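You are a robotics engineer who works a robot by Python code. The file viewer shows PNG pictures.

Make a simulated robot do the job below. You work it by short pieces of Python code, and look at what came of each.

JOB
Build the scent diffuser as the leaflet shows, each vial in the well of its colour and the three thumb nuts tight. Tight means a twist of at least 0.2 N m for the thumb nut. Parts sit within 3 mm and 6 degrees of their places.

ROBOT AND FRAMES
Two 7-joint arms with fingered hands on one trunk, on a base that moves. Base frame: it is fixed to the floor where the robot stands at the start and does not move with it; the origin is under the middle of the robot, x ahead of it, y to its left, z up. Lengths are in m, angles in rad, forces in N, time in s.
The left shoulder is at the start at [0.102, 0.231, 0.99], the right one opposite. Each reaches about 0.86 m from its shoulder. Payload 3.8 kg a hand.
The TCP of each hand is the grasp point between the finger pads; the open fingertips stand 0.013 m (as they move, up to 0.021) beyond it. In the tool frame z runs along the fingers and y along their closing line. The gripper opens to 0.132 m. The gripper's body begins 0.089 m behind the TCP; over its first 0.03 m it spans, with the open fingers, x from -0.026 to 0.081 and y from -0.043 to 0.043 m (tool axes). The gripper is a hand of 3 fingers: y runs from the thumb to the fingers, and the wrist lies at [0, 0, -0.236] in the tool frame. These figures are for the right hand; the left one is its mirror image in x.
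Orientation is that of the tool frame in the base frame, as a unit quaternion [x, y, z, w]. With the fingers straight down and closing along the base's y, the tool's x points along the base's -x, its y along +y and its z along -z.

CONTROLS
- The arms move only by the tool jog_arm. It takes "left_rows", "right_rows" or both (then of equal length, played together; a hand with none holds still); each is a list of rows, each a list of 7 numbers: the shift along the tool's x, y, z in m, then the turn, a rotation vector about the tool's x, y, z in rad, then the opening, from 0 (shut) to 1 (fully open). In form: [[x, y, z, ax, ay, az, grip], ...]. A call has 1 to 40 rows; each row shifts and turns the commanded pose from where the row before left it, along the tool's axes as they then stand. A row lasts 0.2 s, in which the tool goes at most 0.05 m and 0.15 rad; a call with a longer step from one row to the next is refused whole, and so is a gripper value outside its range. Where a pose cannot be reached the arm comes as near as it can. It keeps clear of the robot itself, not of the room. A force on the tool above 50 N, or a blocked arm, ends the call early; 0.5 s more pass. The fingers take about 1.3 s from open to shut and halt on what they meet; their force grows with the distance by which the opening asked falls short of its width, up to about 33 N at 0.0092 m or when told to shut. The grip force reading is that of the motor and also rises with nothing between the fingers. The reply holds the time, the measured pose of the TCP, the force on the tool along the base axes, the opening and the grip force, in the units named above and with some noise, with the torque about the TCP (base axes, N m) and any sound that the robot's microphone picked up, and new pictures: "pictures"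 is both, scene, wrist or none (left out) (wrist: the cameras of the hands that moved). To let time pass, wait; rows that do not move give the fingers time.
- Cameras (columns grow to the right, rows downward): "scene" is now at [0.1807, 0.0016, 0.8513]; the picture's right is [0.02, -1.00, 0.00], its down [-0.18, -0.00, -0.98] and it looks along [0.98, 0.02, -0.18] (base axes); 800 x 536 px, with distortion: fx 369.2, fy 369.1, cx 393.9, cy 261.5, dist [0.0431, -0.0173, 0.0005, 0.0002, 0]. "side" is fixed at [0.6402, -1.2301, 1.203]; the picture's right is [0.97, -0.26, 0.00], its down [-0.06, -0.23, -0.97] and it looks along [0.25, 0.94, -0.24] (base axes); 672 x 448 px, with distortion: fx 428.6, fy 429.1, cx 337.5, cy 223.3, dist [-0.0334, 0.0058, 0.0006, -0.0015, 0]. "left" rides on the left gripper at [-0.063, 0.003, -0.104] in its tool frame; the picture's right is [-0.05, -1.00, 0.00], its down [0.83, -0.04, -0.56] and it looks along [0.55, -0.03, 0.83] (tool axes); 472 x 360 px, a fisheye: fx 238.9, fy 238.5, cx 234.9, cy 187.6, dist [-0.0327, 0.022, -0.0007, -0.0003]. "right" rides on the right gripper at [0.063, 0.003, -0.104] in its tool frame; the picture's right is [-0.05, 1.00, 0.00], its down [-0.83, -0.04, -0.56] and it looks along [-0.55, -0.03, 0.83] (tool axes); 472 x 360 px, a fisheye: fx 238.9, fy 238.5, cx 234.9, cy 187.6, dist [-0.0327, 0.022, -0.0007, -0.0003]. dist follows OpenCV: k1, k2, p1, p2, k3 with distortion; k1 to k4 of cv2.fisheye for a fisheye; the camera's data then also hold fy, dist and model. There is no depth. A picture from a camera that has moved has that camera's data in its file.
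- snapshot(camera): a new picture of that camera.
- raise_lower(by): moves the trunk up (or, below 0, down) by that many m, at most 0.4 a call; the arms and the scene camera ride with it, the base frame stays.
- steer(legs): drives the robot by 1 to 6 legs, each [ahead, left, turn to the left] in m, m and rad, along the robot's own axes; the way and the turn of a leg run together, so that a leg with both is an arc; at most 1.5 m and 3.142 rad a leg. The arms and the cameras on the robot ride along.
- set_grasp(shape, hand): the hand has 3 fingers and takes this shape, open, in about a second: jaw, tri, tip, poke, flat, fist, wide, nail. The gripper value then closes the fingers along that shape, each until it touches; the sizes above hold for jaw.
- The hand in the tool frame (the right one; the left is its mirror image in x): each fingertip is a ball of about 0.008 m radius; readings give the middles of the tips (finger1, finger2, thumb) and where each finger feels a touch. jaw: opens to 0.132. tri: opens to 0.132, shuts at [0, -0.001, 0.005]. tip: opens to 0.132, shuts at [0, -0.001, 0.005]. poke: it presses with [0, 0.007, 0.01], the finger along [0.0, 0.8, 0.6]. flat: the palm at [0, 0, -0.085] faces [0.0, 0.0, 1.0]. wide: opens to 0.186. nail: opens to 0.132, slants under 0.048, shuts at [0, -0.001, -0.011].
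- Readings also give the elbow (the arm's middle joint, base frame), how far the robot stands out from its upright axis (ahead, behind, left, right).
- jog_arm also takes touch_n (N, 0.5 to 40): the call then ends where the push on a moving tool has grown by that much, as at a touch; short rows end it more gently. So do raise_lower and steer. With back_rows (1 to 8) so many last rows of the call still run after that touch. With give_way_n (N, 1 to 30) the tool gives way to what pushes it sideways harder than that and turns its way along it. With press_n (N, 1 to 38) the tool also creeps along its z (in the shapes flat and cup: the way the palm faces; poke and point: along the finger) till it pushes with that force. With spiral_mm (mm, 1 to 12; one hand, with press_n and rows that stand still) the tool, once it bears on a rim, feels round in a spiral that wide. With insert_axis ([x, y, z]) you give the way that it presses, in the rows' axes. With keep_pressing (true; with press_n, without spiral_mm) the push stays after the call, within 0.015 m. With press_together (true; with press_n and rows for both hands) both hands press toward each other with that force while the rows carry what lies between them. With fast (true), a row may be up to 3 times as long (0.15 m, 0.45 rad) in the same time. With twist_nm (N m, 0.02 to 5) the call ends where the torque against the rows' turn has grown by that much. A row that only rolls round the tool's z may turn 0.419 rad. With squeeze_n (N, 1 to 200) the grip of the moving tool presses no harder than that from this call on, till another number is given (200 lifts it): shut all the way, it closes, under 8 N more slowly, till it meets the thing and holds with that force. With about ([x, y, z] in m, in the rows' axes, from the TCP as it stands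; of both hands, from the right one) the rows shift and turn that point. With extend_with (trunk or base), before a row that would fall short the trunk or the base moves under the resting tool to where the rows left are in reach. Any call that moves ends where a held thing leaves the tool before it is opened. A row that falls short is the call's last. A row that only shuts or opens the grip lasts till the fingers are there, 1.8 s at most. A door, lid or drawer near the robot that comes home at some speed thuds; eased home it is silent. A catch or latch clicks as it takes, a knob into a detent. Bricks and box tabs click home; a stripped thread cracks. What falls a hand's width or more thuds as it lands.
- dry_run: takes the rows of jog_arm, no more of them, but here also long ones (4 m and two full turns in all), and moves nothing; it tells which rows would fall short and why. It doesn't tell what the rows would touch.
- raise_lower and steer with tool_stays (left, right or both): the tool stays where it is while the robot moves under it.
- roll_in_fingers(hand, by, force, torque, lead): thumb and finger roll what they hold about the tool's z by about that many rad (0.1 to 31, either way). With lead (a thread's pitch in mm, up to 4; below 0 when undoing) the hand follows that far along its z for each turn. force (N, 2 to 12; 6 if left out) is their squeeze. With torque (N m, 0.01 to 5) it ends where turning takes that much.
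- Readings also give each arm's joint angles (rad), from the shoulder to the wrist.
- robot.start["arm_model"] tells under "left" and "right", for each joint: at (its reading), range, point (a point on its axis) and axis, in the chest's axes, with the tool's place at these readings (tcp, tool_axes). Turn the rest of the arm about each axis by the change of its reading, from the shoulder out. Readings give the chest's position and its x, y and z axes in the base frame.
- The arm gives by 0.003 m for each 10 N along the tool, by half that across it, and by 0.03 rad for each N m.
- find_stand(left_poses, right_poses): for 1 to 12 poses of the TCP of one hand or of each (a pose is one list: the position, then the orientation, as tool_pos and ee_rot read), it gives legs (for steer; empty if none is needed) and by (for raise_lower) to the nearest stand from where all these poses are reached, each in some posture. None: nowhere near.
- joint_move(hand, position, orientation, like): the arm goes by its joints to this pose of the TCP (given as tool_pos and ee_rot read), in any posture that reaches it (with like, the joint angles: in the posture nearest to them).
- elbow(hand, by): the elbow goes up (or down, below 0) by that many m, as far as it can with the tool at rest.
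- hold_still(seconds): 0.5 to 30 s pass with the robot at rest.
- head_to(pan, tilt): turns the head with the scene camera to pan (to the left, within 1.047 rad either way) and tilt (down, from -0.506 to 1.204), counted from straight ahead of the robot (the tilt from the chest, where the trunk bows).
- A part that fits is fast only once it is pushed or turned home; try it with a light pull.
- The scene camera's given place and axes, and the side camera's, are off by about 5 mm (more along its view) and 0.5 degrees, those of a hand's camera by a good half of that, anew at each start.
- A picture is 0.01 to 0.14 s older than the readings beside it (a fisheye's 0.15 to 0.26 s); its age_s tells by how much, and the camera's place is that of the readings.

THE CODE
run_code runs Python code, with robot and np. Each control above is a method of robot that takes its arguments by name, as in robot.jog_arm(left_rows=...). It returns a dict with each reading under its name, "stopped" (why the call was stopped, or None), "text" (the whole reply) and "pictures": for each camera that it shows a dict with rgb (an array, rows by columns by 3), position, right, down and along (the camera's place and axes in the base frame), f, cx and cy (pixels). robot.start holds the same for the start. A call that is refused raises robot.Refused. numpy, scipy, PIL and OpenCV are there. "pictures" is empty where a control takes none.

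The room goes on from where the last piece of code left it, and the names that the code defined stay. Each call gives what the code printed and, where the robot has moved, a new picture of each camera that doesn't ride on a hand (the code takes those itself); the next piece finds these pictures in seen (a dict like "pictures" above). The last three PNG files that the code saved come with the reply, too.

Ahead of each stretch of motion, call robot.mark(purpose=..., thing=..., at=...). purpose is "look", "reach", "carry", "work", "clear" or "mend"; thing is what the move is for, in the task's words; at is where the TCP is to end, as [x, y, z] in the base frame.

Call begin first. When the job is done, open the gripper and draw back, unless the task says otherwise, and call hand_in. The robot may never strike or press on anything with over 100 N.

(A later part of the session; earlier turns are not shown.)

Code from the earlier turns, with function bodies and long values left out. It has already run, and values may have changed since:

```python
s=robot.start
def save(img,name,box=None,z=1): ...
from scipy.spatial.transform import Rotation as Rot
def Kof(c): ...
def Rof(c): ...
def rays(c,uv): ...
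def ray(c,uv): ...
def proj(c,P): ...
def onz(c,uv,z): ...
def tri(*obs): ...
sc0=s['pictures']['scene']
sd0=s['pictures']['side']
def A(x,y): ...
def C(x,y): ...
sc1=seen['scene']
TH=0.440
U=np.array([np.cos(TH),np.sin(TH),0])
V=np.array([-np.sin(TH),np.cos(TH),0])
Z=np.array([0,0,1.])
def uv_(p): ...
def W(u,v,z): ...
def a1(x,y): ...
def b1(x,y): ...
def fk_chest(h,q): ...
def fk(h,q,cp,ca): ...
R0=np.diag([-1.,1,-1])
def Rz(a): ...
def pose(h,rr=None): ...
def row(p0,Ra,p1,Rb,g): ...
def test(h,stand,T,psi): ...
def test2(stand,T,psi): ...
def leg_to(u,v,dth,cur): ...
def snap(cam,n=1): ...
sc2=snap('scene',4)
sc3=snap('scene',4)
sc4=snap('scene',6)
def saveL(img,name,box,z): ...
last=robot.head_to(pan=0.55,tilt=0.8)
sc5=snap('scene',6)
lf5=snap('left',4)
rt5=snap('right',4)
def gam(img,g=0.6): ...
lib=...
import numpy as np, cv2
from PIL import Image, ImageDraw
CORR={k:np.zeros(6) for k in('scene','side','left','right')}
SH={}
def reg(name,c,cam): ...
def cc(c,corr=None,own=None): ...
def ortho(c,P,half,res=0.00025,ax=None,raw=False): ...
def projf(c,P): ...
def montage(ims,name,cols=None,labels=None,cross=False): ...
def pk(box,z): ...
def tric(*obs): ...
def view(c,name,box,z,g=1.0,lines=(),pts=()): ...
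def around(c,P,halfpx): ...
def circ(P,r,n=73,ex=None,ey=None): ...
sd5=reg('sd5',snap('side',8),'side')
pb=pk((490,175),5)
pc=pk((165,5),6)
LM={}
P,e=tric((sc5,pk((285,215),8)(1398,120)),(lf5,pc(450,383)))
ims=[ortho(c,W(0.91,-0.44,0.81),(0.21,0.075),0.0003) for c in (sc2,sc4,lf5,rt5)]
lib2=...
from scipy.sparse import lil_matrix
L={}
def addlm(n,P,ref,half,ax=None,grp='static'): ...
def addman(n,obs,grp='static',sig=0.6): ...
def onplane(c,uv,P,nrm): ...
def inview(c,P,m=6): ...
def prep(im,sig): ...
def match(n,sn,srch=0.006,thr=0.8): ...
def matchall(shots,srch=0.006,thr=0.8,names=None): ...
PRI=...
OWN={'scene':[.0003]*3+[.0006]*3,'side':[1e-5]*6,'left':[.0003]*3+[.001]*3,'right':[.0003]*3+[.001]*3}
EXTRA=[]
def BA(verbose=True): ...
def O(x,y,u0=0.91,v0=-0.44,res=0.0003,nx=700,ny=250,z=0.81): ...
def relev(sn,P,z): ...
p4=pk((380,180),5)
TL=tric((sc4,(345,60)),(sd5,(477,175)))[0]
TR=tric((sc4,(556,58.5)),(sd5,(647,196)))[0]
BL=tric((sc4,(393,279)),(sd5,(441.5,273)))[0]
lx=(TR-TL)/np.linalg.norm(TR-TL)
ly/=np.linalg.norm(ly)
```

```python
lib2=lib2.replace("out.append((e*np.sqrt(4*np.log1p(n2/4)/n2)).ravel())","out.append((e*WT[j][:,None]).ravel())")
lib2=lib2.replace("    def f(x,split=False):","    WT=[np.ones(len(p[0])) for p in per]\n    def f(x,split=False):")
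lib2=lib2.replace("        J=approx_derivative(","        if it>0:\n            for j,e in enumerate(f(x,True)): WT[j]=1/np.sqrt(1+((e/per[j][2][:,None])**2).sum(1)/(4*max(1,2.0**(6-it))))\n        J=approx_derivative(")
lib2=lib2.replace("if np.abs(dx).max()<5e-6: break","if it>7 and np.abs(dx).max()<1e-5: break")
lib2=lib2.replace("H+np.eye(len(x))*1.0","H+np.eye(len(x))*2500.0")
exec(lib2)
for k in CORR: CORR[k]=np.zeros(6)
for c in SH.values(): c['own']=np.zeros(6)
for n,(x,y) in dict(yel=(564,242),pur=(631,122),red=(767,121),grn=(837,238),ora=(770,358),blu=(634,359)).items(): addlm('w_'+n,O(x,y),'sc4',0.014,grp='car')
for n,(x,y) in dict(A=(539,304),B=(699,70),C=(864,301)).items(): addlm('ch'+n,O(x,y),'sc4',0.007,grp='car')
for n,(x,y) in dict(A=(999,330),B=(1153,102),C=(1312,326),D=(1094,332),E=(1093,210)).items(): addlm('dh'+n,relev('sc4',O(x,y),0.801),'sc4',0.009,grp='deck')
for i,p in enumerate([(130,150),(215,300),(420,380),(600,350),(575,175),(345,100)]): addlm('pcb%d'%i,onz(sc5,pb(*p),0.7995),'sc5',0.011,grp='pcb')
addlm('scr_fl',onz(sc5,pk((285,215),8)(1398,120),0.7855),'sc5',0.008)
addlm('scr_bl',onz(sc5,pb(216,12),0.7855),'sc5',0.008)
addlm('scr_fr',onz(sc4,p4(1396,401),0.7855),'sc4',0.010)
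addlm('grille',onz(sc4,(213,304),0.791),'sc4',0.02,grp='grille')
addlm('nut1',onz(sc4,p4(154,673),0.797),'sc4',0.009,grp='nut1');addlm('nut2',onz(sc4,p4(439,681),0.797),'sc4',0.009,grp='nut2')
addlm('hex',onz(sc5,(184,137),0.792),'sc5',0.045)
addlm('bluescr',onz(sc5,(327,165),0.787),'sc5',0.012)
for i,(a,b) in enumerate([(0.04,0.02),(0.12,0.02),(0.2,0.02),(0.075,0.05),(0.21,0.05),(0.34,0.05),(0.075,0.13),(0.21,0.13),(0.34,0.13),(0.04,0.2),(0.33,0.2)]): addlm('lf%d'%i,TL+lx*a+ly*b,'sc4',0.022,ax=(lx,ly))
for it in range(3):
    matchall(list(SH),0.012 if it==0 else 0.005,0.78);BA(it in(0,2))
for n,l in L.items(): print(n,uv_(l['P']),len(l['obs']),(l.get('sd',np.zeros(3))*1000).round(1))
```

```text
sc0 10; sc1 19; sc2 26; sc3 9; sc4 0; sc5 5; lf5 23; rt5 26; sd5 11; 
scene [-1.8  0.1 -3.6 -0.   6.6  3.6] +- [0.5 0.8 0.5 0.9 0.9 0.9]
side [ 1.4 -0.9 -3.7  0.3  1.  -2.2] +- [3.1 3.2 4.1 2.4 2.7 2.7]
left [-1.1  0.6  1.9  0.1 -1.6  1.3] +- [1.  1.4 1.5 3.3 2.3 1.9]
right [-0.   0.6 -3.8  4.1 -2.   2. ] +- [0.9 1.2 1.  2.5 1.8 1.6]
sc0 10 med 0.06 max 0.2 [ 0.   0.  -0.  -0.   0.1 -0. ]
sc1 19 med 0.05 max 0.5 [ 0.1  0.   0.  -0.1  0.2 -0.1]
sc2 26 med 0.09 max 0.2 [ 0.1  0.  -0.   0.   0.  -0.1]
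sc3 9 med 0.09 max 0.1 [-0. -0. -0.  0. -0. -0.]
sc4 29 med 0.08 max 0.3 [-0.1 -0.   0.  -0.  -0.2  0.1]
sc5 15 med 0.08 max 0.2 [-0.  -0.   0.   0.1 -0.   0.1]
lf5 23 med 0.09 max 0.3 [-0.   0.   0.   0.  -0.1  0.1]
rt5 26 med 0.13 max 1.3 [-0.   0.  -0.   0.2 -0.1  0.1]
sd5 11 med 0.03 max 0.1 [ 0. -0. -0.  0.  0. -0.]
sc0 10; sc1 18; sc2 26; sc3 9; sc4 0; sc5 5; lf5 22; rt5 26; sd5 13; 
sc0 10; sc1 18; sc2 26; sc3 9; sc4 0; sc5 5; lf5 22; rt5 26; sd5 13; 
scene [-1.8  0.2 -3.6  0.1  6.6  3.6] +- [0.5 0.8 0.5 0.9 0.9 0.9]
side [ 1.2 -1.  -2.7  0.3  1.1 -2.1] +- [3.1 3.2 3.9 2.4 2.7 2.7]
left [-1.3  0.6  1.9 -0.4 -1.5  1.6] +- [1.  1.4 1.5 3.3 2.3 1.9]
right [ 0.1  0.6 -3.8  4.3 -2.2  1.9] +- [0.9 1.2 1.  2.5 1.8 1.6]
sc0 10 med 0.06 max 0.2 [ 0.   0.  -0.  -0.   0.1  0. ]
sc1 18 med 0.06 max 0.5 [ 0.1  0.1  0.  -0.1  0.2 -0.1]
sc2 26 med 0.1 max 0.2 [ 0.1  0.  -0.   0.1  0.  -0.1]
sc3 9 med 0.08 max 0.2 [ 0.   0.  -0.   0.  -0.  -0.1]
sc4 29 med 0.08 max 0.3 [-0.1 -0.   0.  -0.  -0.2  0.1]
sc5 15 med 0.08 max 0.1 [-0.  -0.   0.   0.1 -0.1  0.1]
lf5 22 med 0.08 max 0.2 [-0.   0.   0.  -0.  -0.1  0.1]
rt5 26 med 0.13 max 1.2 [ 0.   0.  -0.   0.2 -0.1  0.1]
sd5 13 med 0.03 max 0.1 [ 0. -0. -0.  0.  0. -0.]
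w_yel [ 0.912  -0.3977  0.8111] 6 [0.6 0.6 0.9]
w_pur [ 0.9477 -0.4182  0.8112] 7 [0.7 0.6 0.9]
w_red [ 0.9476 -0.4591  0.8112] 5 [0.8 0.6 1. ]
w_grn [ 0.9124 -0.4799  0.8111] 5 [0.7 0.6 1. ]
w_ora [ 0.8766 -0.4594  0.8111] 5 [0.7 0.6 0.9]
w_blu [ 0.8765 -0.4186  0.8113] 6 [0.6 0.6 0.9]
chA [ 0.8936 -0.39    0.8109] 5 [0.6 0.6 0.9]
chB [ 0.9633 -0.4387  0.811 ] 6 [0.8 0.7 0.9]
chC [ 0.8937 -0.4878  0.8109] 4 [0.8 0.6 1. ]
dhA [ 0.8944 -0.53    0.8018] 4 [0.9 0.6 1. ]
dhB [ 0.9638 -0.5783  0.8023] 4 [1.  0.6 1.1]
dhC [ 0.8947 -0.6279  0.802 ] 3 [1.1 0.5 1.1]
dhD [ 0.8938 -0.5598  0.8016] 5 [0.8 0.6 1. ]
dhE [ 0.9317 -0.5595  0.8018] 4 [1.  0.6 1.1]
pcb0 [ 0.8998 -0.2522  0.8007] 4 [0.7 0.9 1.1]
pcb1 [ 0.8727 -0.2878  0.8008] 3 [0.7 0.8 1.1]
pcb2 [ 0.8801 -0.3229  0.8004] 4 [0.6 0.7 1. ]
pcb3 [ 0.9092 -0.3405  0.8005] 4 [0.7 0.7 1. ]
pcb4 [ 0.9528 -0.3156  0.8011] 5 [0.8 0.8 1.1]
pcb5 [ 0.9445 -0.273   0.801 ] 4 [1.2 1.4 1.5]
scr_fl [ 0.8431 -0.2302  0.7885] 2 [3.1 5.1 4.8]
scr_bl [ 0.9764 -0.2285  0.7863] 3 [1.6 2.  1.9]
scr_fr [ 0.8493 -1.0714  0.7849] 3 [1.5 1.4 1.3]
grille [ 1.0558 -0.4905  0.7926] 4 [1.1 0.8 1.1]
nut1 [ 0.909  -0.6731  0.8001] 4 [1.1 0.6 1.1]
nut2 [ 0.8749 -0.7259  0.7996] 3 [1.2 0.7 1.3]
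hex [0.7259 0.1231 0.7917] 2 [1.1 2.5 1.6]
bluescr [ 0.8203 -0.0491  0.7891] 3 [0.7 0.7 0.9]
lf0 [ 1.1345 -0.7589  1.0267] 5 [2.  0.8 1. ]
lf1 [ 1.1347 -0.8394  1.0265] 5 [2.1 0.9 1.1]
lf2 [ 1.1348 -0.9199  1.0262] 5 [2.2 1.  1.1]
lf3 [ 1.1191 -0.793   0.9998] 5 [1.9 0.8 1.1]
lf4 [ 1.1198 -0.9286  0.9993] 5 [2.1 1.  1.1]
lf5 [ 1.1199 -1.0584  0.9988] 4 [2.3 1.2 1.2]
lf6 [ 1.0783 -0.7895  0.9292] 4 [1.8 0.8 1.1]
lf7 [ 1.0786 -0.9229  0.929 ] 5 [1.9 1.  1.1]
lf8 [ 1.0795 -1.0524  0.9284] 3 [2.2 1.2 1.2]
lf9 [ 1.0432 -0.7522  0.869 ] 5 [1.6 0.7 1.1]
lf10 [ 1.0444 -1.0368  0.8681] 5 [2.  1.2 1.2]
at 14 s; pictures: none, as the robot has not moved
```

```python
rodsg={'A':W(0.7215,-0.181,0.93),'B':W(0.791,-0.231,0.93),'C':W(0.7205,-0.279,0.93)}
ims=[];lab=[]
for k,P in rodsg.items():
    for sn in('sc1','sc2','sc5','lf5','rt5'):
        c=SH[sn];d=P-cc(c)['position'];d/=np.linalg.norm(d);ex=np.cross(d,Z);ex/=np.linalg.norm(ex);ey=np.cross(d,ex)
        ims.append(ortho(c,P,0.015,0.0001,(ex,ey)));lab.append(k+sn)
montage(ims,'a.png',5,lab,True)
montage([gam(ortho(c,W(0.74,-0.23,0.797),0.08,0.0002),0.55) for c in (sc5,lf5)],'b.png',2,None,True)
```

```text
at 14 s; pictures: a.png, b.png
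```

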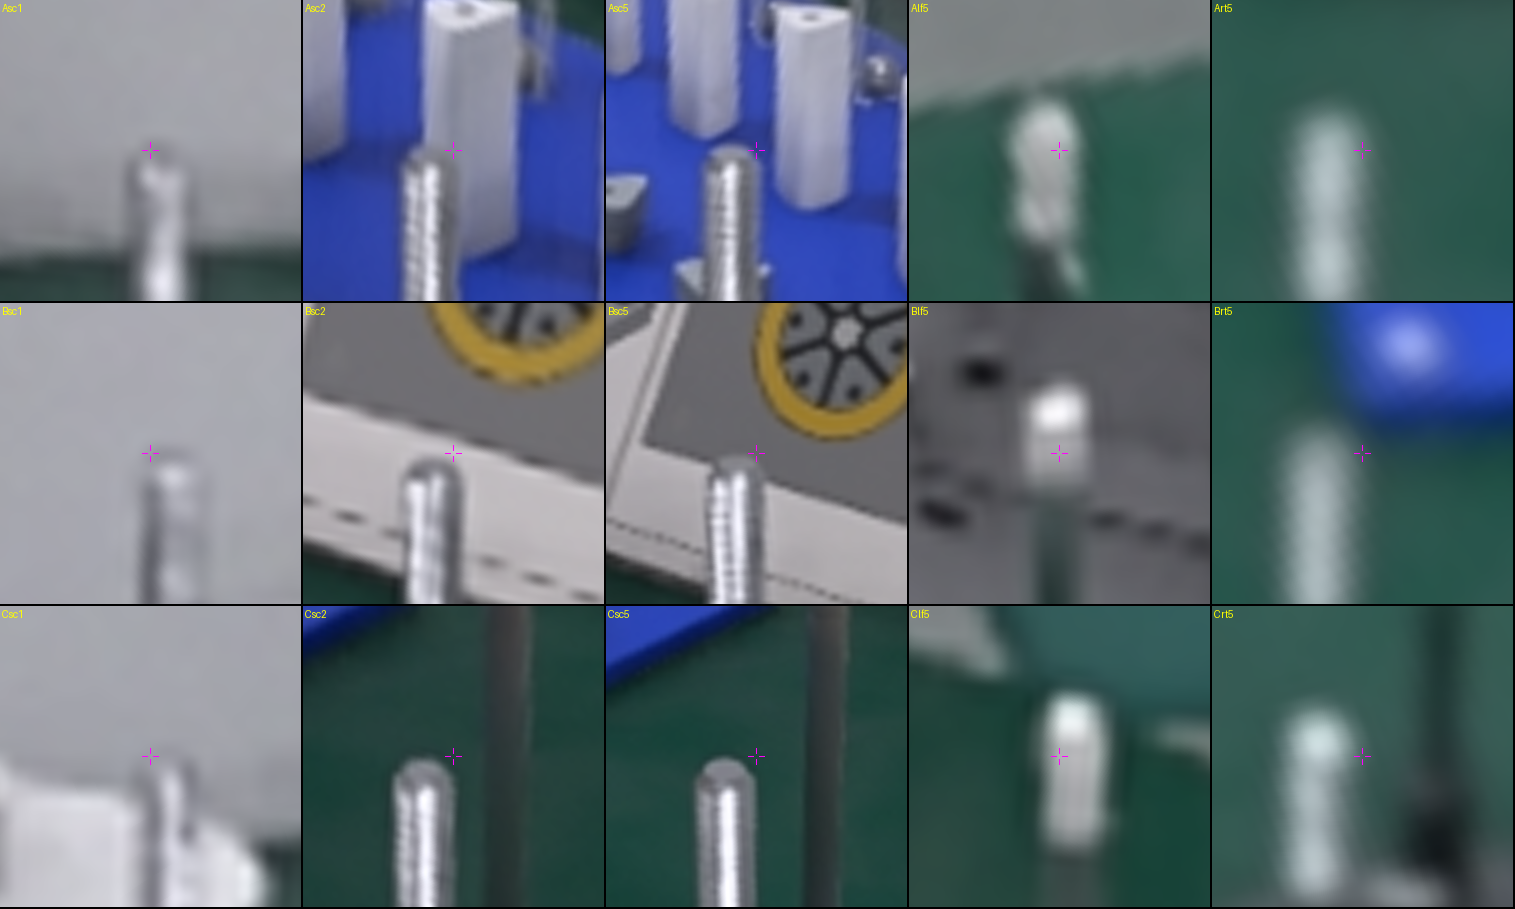

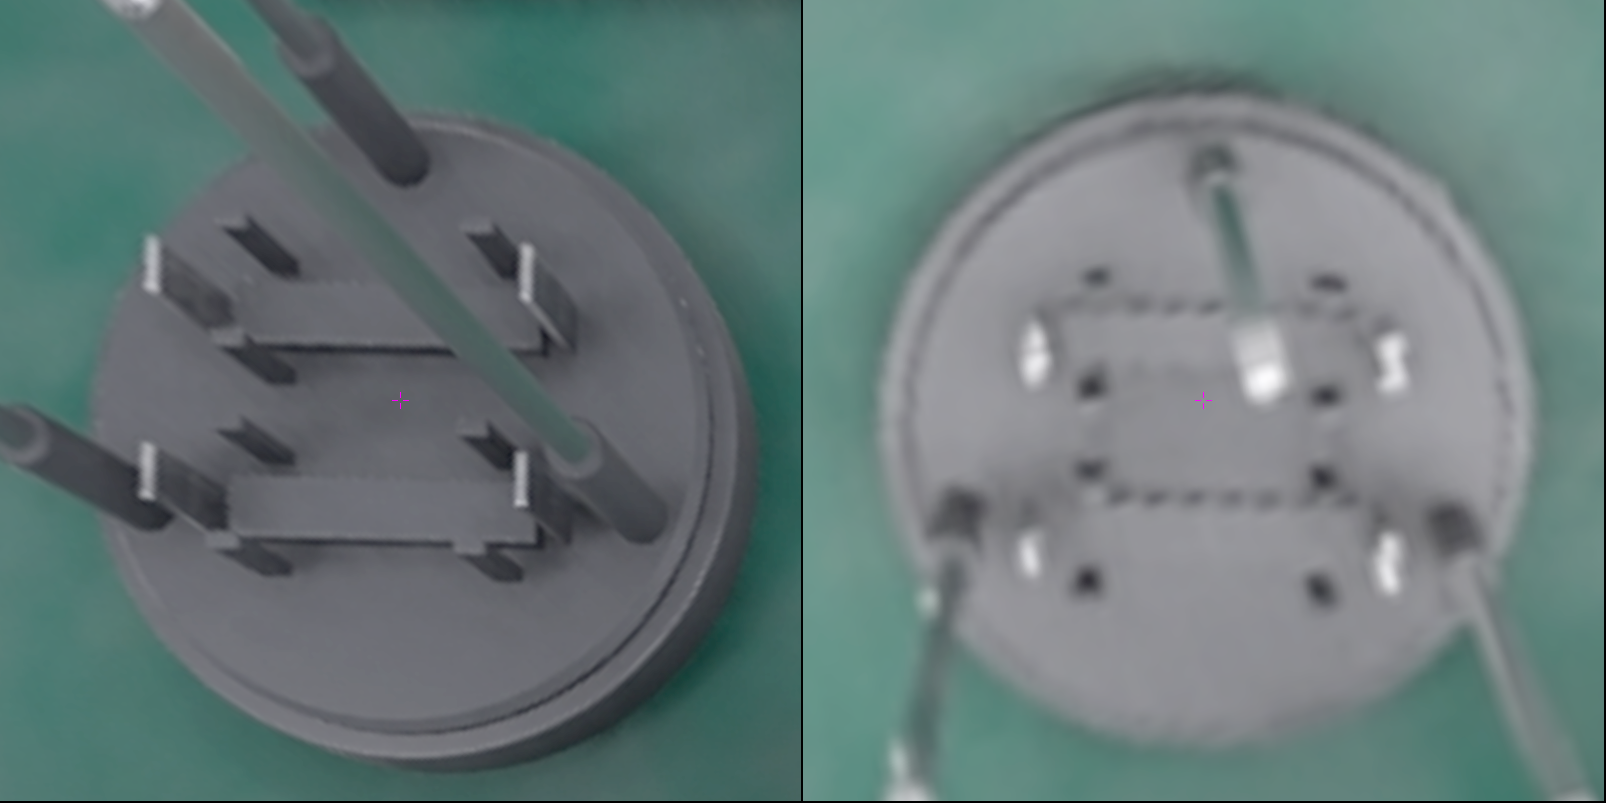

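```python
def facing(c,P):
    d=P-cc(c)['position'];d/=np.linalg.norm(d);ex=np.cross(d,Z);ex/=np.linalg.norm(ex);return ex,np.cross(d,ex)
def fpix(sn,P,x,y,res=0.0001,n=150):
    c=SH[sn];ex,ey=facing(c,P);return projf(cc(c),P+ex*(x-n)*res+ey*(y-n)*res)[0]
tp={'A':{'sc2':(430,176),'sc5':(732,175),'lf5':(1045,128),'rt5':(1329,141)},'B':{'sc2':(433,486),'sc5':(735,485),'lf5':(1057,412),'rt5':(1317,459)},'C':{'sc2':(424,789),'sc5':(726,788),'lf5':(1075,723),'rt5':(1317,741)}}
for i,(k,o) in enumerate(tp.items()):
    addman('rod'+k,{sn:fpix(sn,rodsg[k],x%303,y%303) for sn,(x,y) in o.items()},grp='base',sig=0.4)
BA(False)
for k in 'ABC': print(k,uv_(L['rod'+k]['P']),[ (projf(cc(SH[sn]),L['rod'+k]['P'])[0]-uv).round(1) for sn,uv in L['rod'+k]['obs'].items()])
def opix(sn,x,y,P=W(0.74,-0.23,0.797),res=0.0002,n=400): return projf(cc(SH[sn]),P-V*(x-n)*res-U*(y-n)*res)[0]
for n,a,b in [('plate far L',(153,264),(1036,351)),('plate far R',(527,271),(1392,363)),('plate near L',(148,471),(1030,554)),('plate near R',(522,478),(1388,563))]:
    P,e=tric((sc5,opix('sc5',*a)),(lf5,opix('lf5',b[0]-803,b[1])));print(n,uv_(P),e)
pa=pk((285,215),8)
def onvert(c,uv,P):
    k=cc(c);d=ray(k,uv);t=((P-k['position'])[:2]@d[:2])/(d[:2]@d[:2]);return k['position']+d*t
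for k,top,bot in [('A',(265,182),(293,365)),('B',(1108,117),(1095,292)),('C',(937,772),(933,942))]:
    print(k,uv_(onvert(sc5,pa(*top),L['rod'+k]['P'])),uv_(onvert(sc5,pa(*bot),L['rod'+k]['P'])))
```

```text
A [ 0.7183 -0.1815  0.9283] [array([0.1, 0. ]), array([-0.2, -0.1]), array([ 0.1, -0.1]), array([-0.6, -0.2])]
B [ 0.7864 -0.2319  0.9283] [array([-0.1, -0. ]), array([ 0.1, -0.1]), array([-0.1,  0. ]), array([-0.4, -0.1])]
C [ 0.7158 -0.2791  0.9285] [array([-0.1, -0.2]), array([-0.,  0.]), array([-0., -0.]), array([-0.6, -0.3])]
plate far L [ 0.755  -0.1969  0.8148] [[0.5, 0.1], [-0.2, 0.1]]
plate far R [ 0.7532 -0.2654  0.8152] [[-0.2, -0.0], [0.1, -0.0]]
plate near L [ 0.7165 -0.196   0.8152] [[0.1, 0.0], [-0.1, 0.0]]
plate near R [ 0.715  -0.2646  0.8154] [[-0.2, -0.0], [0.1, -0.0]]
A [ 0.718  -0.1814  0.8247] [ 0.7173 -0.181   0.7989]
B [ 0.7866 -0.2321  0.824 ] [ 0.7866 -0.2321  0.799 ]
C [ 0.7156 -0.2789  0.8242] [ 0.7157 -0.279   0.7991]
at 14 s; pictures: none, as the robot has not moved
```

```python
reg('sd0',sd0,'side')
pr,Rr=pose('right',s);pl,Rl=pose('left',s)
def toolgrid(p,R,plane='xz'):
    Ls=[]
    for z in (0,-0.05,-0.089,-0.12,-0.15,-0.236): Ls.append([p+R@np.array([x,0,z]) for x in(-0.08,0.08)])
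    for x in (-0.026,0.026,0.081): Ls.append([p+R@np.array([x,0,z]) for z in(0.01,-0.24)])
    return Ls
a=view(sd0,None,(30,30,190,180),6,0.7)
im=ortho(sd0,pr+np.array([0,0,0.11]),(0.12,0.15),0.0003,(np.array([1.,0,0]),-Z))
montage([a,gam(im,0.7)],'a.png',2,None,True)
save(gam(sc1,0.7),'b.png',(0,0,800,180),2)
rt=snap('right',2);save(gam(rt,0.8),'c.png',None,2)
```

```text
at 14 s; pictures: a.png, b.png, c.png
```

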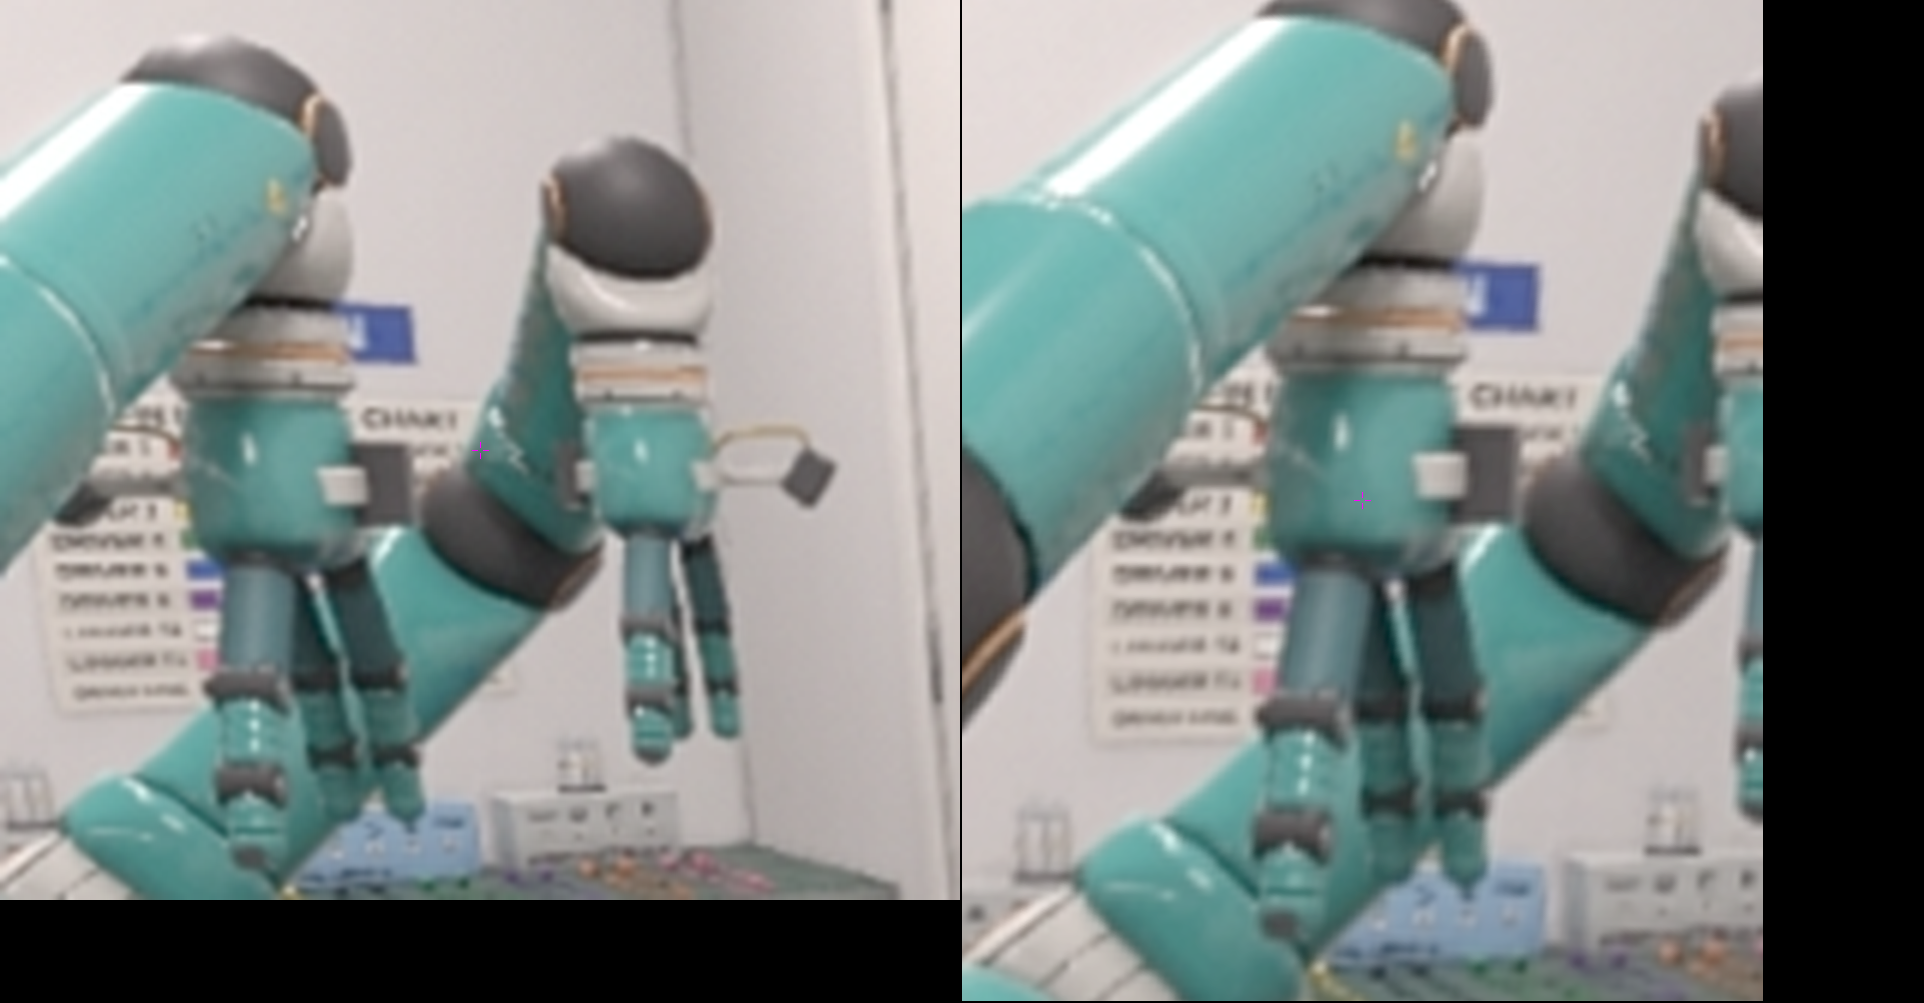

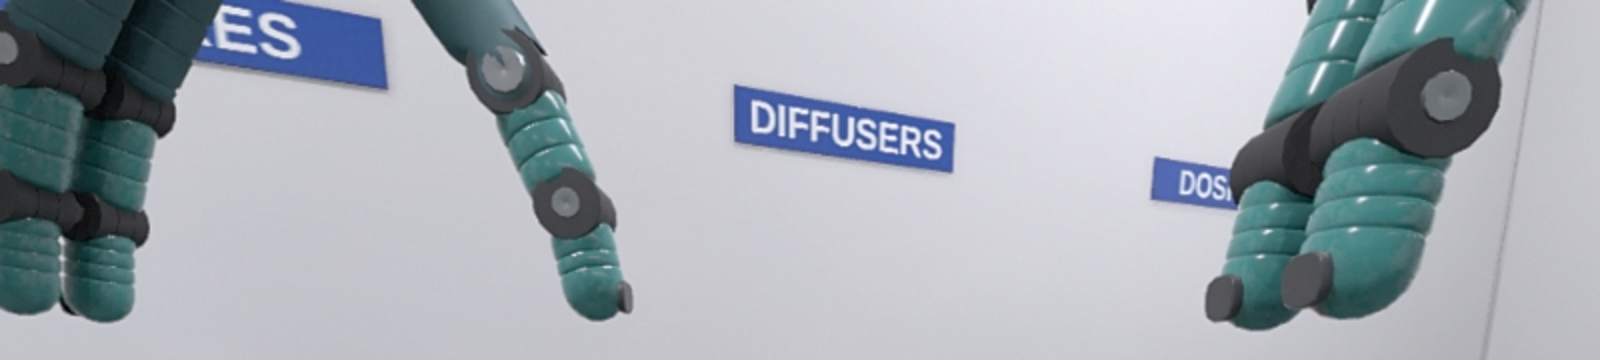

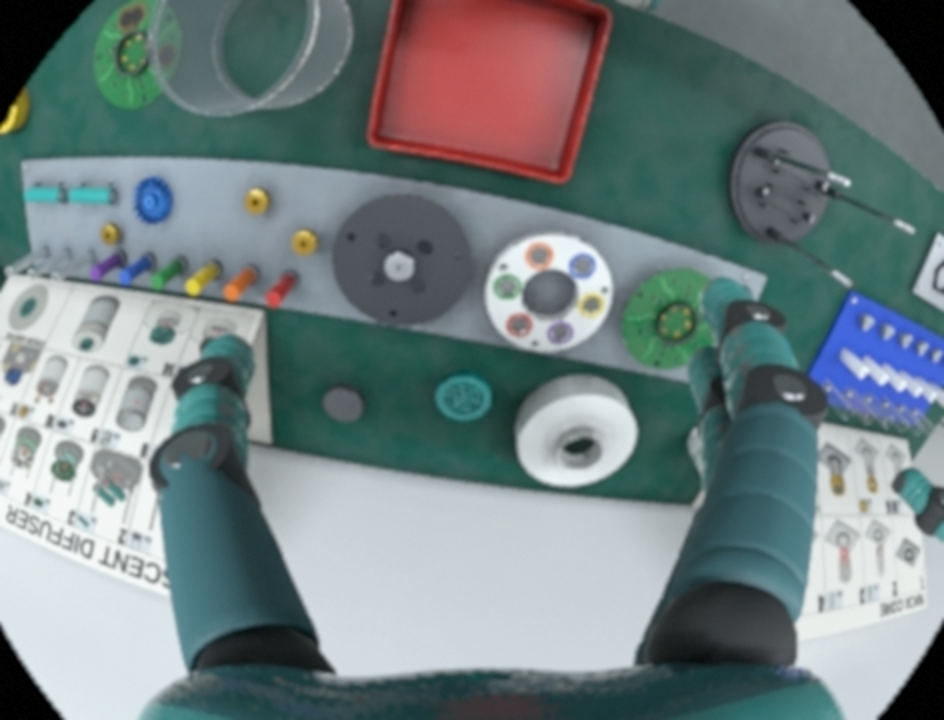

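```python
sd6=reg('sd6',snap('side',16),'side')
a=view(sd6,None,(465,290,555,340),10,0.8);b=view(sc4,None,(555,235,645,285),10,0.8)
montage([a,b],'a.png',1)
Pl=L['lf3']['P']+lx*0.035+ly*0.035
montage([ortho(c,Pl,0.05,0.0002,(lx,ly)) for c in (sc4,sd6,rt5)],'b.png',3)
montage([gam(ortho(c,W(0.875,-0.98,0.80),(0.11,0.03),0.00015),0.8) for c in (sc4,sd6,rt5)],'c.png',1,None,True)
```

```text
at 14 s; pictures: a.png, b.png, c.png
```

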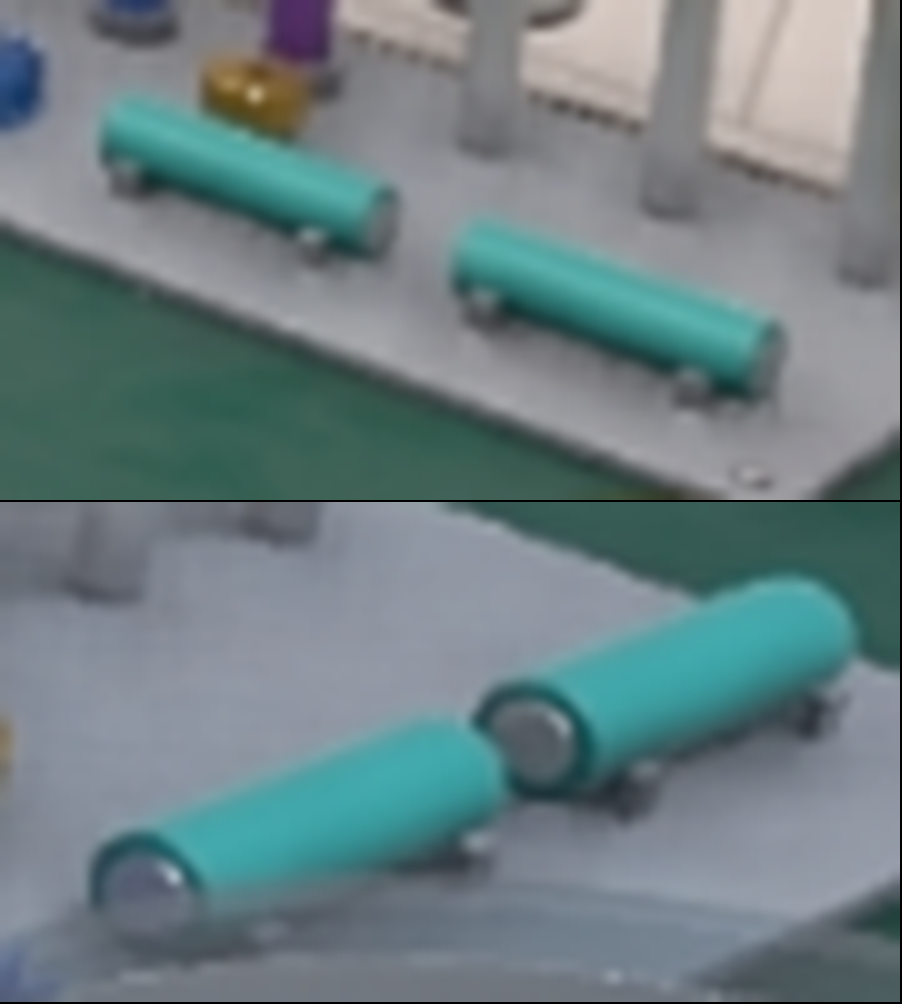

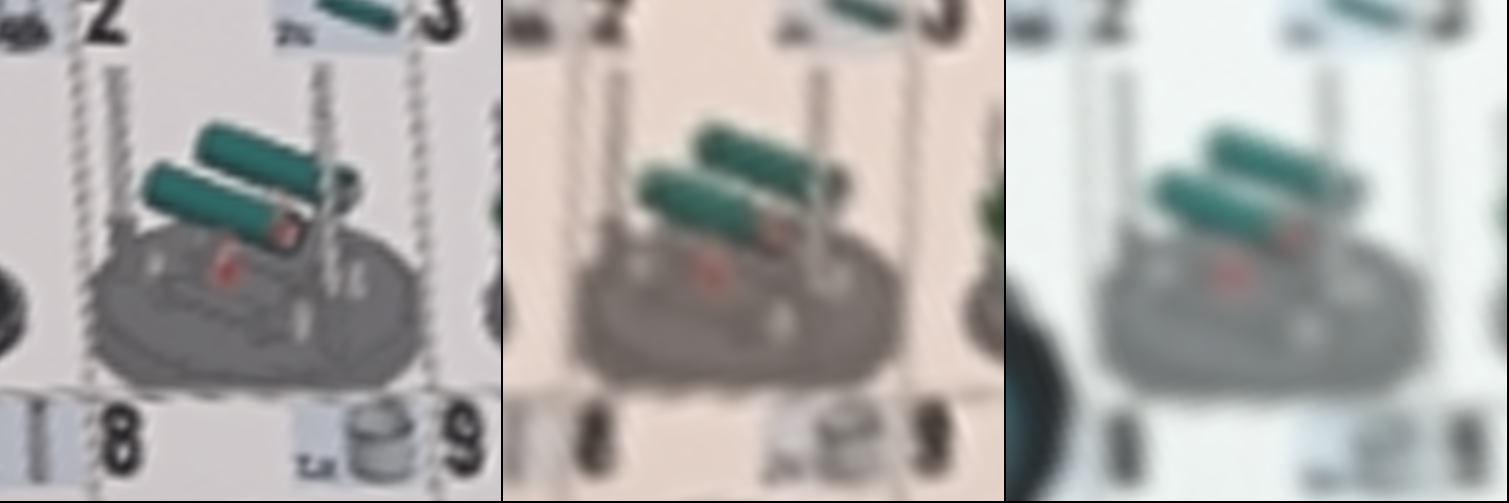

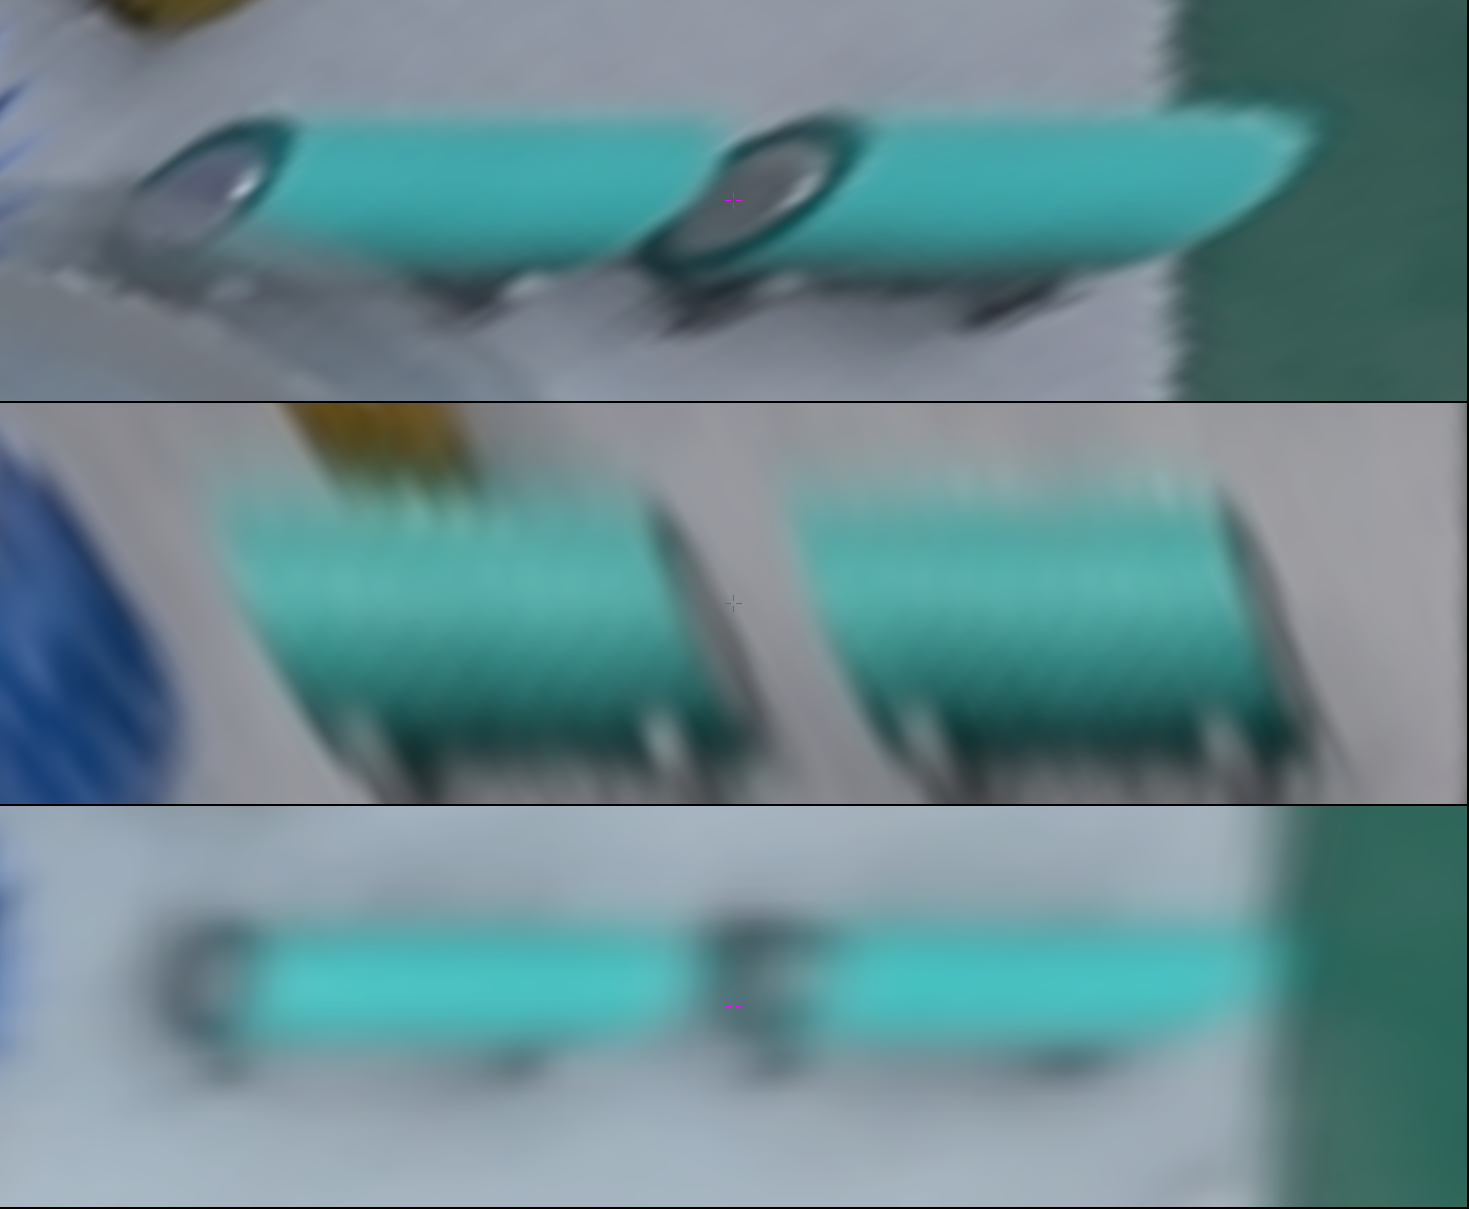

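```python
lib3=r'''
from scipy.spatial.transform import Slerp
def Rax(a,t): return Rot.from_rotvec(np.array(a,float)/np.linalg.norm(a)*t).as_matrix()
def RP(psi): return Rz(TH+psi)@R0
D=np.deg2rad
CMD={};GR={'left':1.0,'right':1.0};LOG=[]
def sync(h): CMD[h]=pose(h)
def curve(start,wps,blend=0.05):
    P=[start[0]]+[np.array(w[0],float) for w in wps];Rs=[start[1]]+[w[1] for w in wps];G=[start[2]]+[w[2] for w in wps]
    n=len(P);seg=[max(np.linalg.norm(P[i+1]-P[i]),Rot.from_matrix(Rs[i].T@Rs[i+1]).magnitude()/3,1e-5) for i in range(n-1)]
    S=np.r_[0,np.cumsum(seg)]
    bl=blend if not np.isscalar(blend) else [blend]*n
    def lin(s_):
        i=min(max(np.searchsorted(S,s_)-1,0),n-2);t=(s_-S[i])/seg[i]
        return P[i]+(P[i+1]-P[i])*t,Rs[i]@Rot.from_rotvec(Rot.from_matrix(Rs[i].T@Rs[i+1]).as_rotvec()*t).as_matrix(),G[i]+(G[i+1]-G[i])*t
    def mix(a,b,t): return a[0]+(b[0]-a[0])*t,a[1]@Rot.from_rotvec(Rot.from_matrix(a[1].T@b[1]).as_rotvec()*t).as_matrix(),a[2]+(b[2]-a[2])*t
    def at(s_):
        for i in range(1,n-1):
            b=min(bl[i-1],seg[i-1]*0.5,seg[i]*0.5)
            if abs(s_-S[i])<b:
                t=(s_-S[i]+b)/(2*b);m=(P[i],Rs[i],G[i])
                return mix(mix(lin(S[i]-b),m,t),mix(m,lin(S[i]+b),t),t)
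        return lin(s_)
    return at,S[-1]
def times(Ltot,vmax,v0,v1,acc=0.012):
    ss=np.linspace(0,Ltot,600);v=np.minimum(vmax,np.minimum(np.sqrt(v0**2+2*acc*ss),np.sqrt(v1**2+2*acc*(Ltot-ss))))
    return ss,np.r_[0,np.cumsum(np.diff(ss)/(0.5*(v[1:]+v[:-1])))]
def plan(spec,vmax=0.04,v0=0.006,v1=0.003,blend=0.05,start=None):
    cv={h:curve((start or {}).get(h) or (*CMD[h],GR[h]),w,blend) for h,w in spec.items()}
    tt={h:times(cv[h][1],vmax,v0,v1) for h in cv};N=max(1,int(np.ceil(max(t[1][-1] for t in tt.values()))))
    out={};poses={}
    for h in cv:
        ss,t=tt[h];ps=[cv[h][0](x) for x in np.interp(np.linspace(0,t[-1],N+1),t,ss)]
        poses[h]=ps;out[h+'_rows']=[[float(x) for x in row(a[0],a[1],b[0],b[1],min(1,max(0,b[2])))] for a,b in zip(ps[:-1],ps[1:])]
    return out,poses
def dry(spec,**k):
    rows,_=plan(spec,**k);return len(list(rows.values())[0]),robot.dry_run(**rows)['text'].split('\n')[0]
def report(h):
    p,R=pose(h);e=p-CMD[h][0];er=Rot.from_matrix(R@CMD[h][1].T).as_rotvec()
    print(h,'uv',uv_(p),'err mm',(uv_(e)*1000).round(1),'mrad',(uv_(er)*1000).round(0),'gap',last[h+'_finger_gap'],'gf',last[h+'_finger_force'],'F',uv_(np.array(last[h+'_force'])).round(1),'T',uv_(np.array(last[h+'_wrist_torque'])).round(2),'q',last[h+'_joint angles'])
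KNOWN=set(k for k in s.keys())
def after(rr,hands):
    global last
    last=rr;LOG.append({k:v for k,v in rr.items() if k!='pictures'})
    if rr['stopped']: print('STOPPED:',rr['stopped'])
    for k,v in rr.items():
        if k not in KNOWN: print('  *',k,':',v)
    for h in hands: report(h)
def go(spec,vmax=0.04,v0=0.006,v1=0.003,blend=0.05,still=0,check=True,**kw):
    rows,poses=plan(spec,vmax,v0,v1,blend)
    for k in rows: rows[k]+=[[0]*6+[rows[k][-1][6]]]*still
    if check:
        t=robot.dry_run(**rows)['text']
        if 'every row is in reach' not in t: raise RuntimeError(t)
    rr=robot.jog_arm(**rows,**kw)
    for h in spec: CMD[h]=poses[h][-1][:2];GR[h]=spec[h][-1][2]
    after(rr,list(spec))
    if rr['stopped']:
        for h in spec: sync(h)
    return rr
def grip(h,g,**kw):
    rr=robot.jog_arm(**{h+'_rows':[[0]*6+[float(g)]]},**kw);GR[h]=g;after(rr,[h]);return rr
def shape(h,sh):
    rr=robot.set_grasp(shape=sh,hand=h);GR[h]=1.0;after(rr,[h]);print(rr[h+'_fingertips'])
NS=[10]
def shot(cam,n=4):
    NS[0]+=1;nm={'scene':'sc','side':'sd','left':'lf','right':'rt'}[cam]+str(NS[0]);c=reg(nm,snap(cam,n),cam)
    c['tool']={h:pose(h) for h in('left','right')};c['tips']={h:np.array(last[h+'_fingertips']) for h in('left','right')}
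    return c
def mark(p,t,at): robot.mark(purpose=p,thing=t,at=[float(x) for x in at])
'''
exec(lib3)
sync('left');sync('right')
BC=W(0.7348,-0.2308,0);BY=D(-1.47)
dirb=np.array([0.145,-0.191]);dirb/=np.linalg.norm(dirb);psiL=np.arctan2(-dirb[1],-dirb[0])
RL=RP(psiL);RL=RL@Rax([0,1,0],D(22))
print(np.rad2deg(psiL),uv_(RL[:,2]),uv_(RL[:,0]))
pL=W(0.566,-0.008,1.0)-RL@np.array([-0.063,0.003,-0.104]);print(uv_(pL))
spec={'left':[(W(0.70,-0.11,1.06),RP(1.2),1),(pL,RL,1)],'right':[(W(0.84,-0.80,1.03),RP(-0.8),0.6),(W(0.878,-0.932,0.88),RP(-np.pi/2),0.27)]}
print(dry(spec,blend=0.12))
```

```text
127.20439797938407 [ 0.2265 -0.2984 -0.9272] [ 0.5606 -0.7385  0.3746]
[ 0.6273 -0.0837  0.9272]
(20, 'every row is in reach')
at 14 s; pictures: scene, side
```

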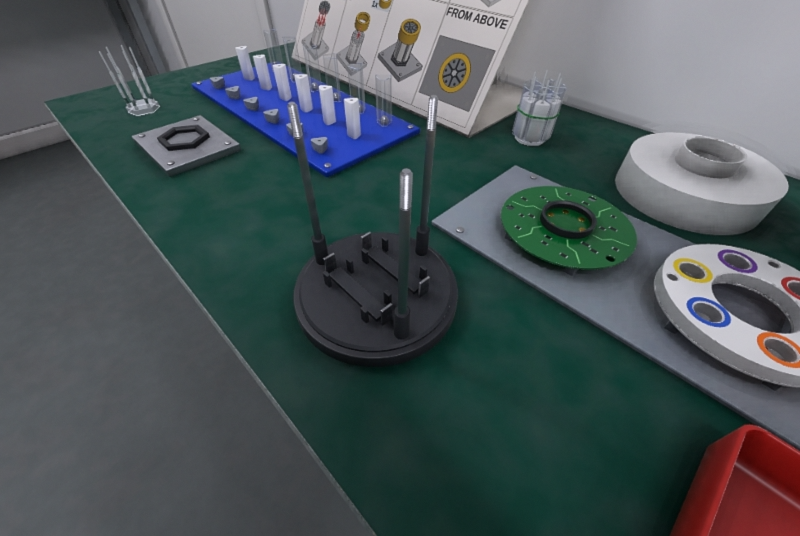

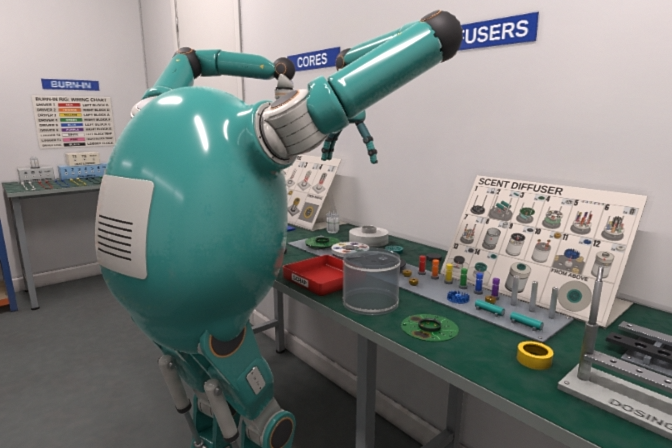

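```python
mark('reach','first cell (battery)',W(0.878,-0.932,0.88))
go(spec,blend=0.12)
print(last['right_fingertips'],last['chest position'])
rt_a=shot('right');lf_a=shot('left');sc_a=shot('scene');sd_a=shot('side')
save(rt_a,'a.png',None,2.5);save(lf_a,'b.png',None,2.5)
view(sd_a,'c.png',around(sd_a,pose('right')[0]+Z*0.05,90),6,0.8);
```

```text
* left joints allow a turn about the tool's z of : [3.84, -2.094]
  * right joints allow a turn about the tool's z of : [2.618, -3.316]
left uv [ 0.6287 -0.0831  0.928 ] err mm [1.4 0.6 0.8] mrad [-3.  0. -2.] gap 0.1319 gf 0.0 F [-0.4 -0.1  0.9] T [ 0.01 -0.02  0.  ] q [2.012, 2.166, -2.161, 2.449, -1.396, 0.909, 0.888]
right uv [ 0.8777 -0.9301  0.879 ] err mm [-0.3  1.9 -1. ] mrad [-0.  4. -3.] gap 0.0332 gf 0.1 F [ 0.8 -0.2 -0.5] T [0.02 0.   0.01] q [1.782, 2.037, -2.105, 1.878, 1.733, -1.04, 0.346]
[[0.0126, 0.0239, 0.0044], [-0.0119, 0.0247, 0.0059], [0.0, -0.0231, 0.0025]] [0.6076, -0.2341, 1.1691]
at 18 s; pictures: scene, side, a.png, b.png, c.png
```

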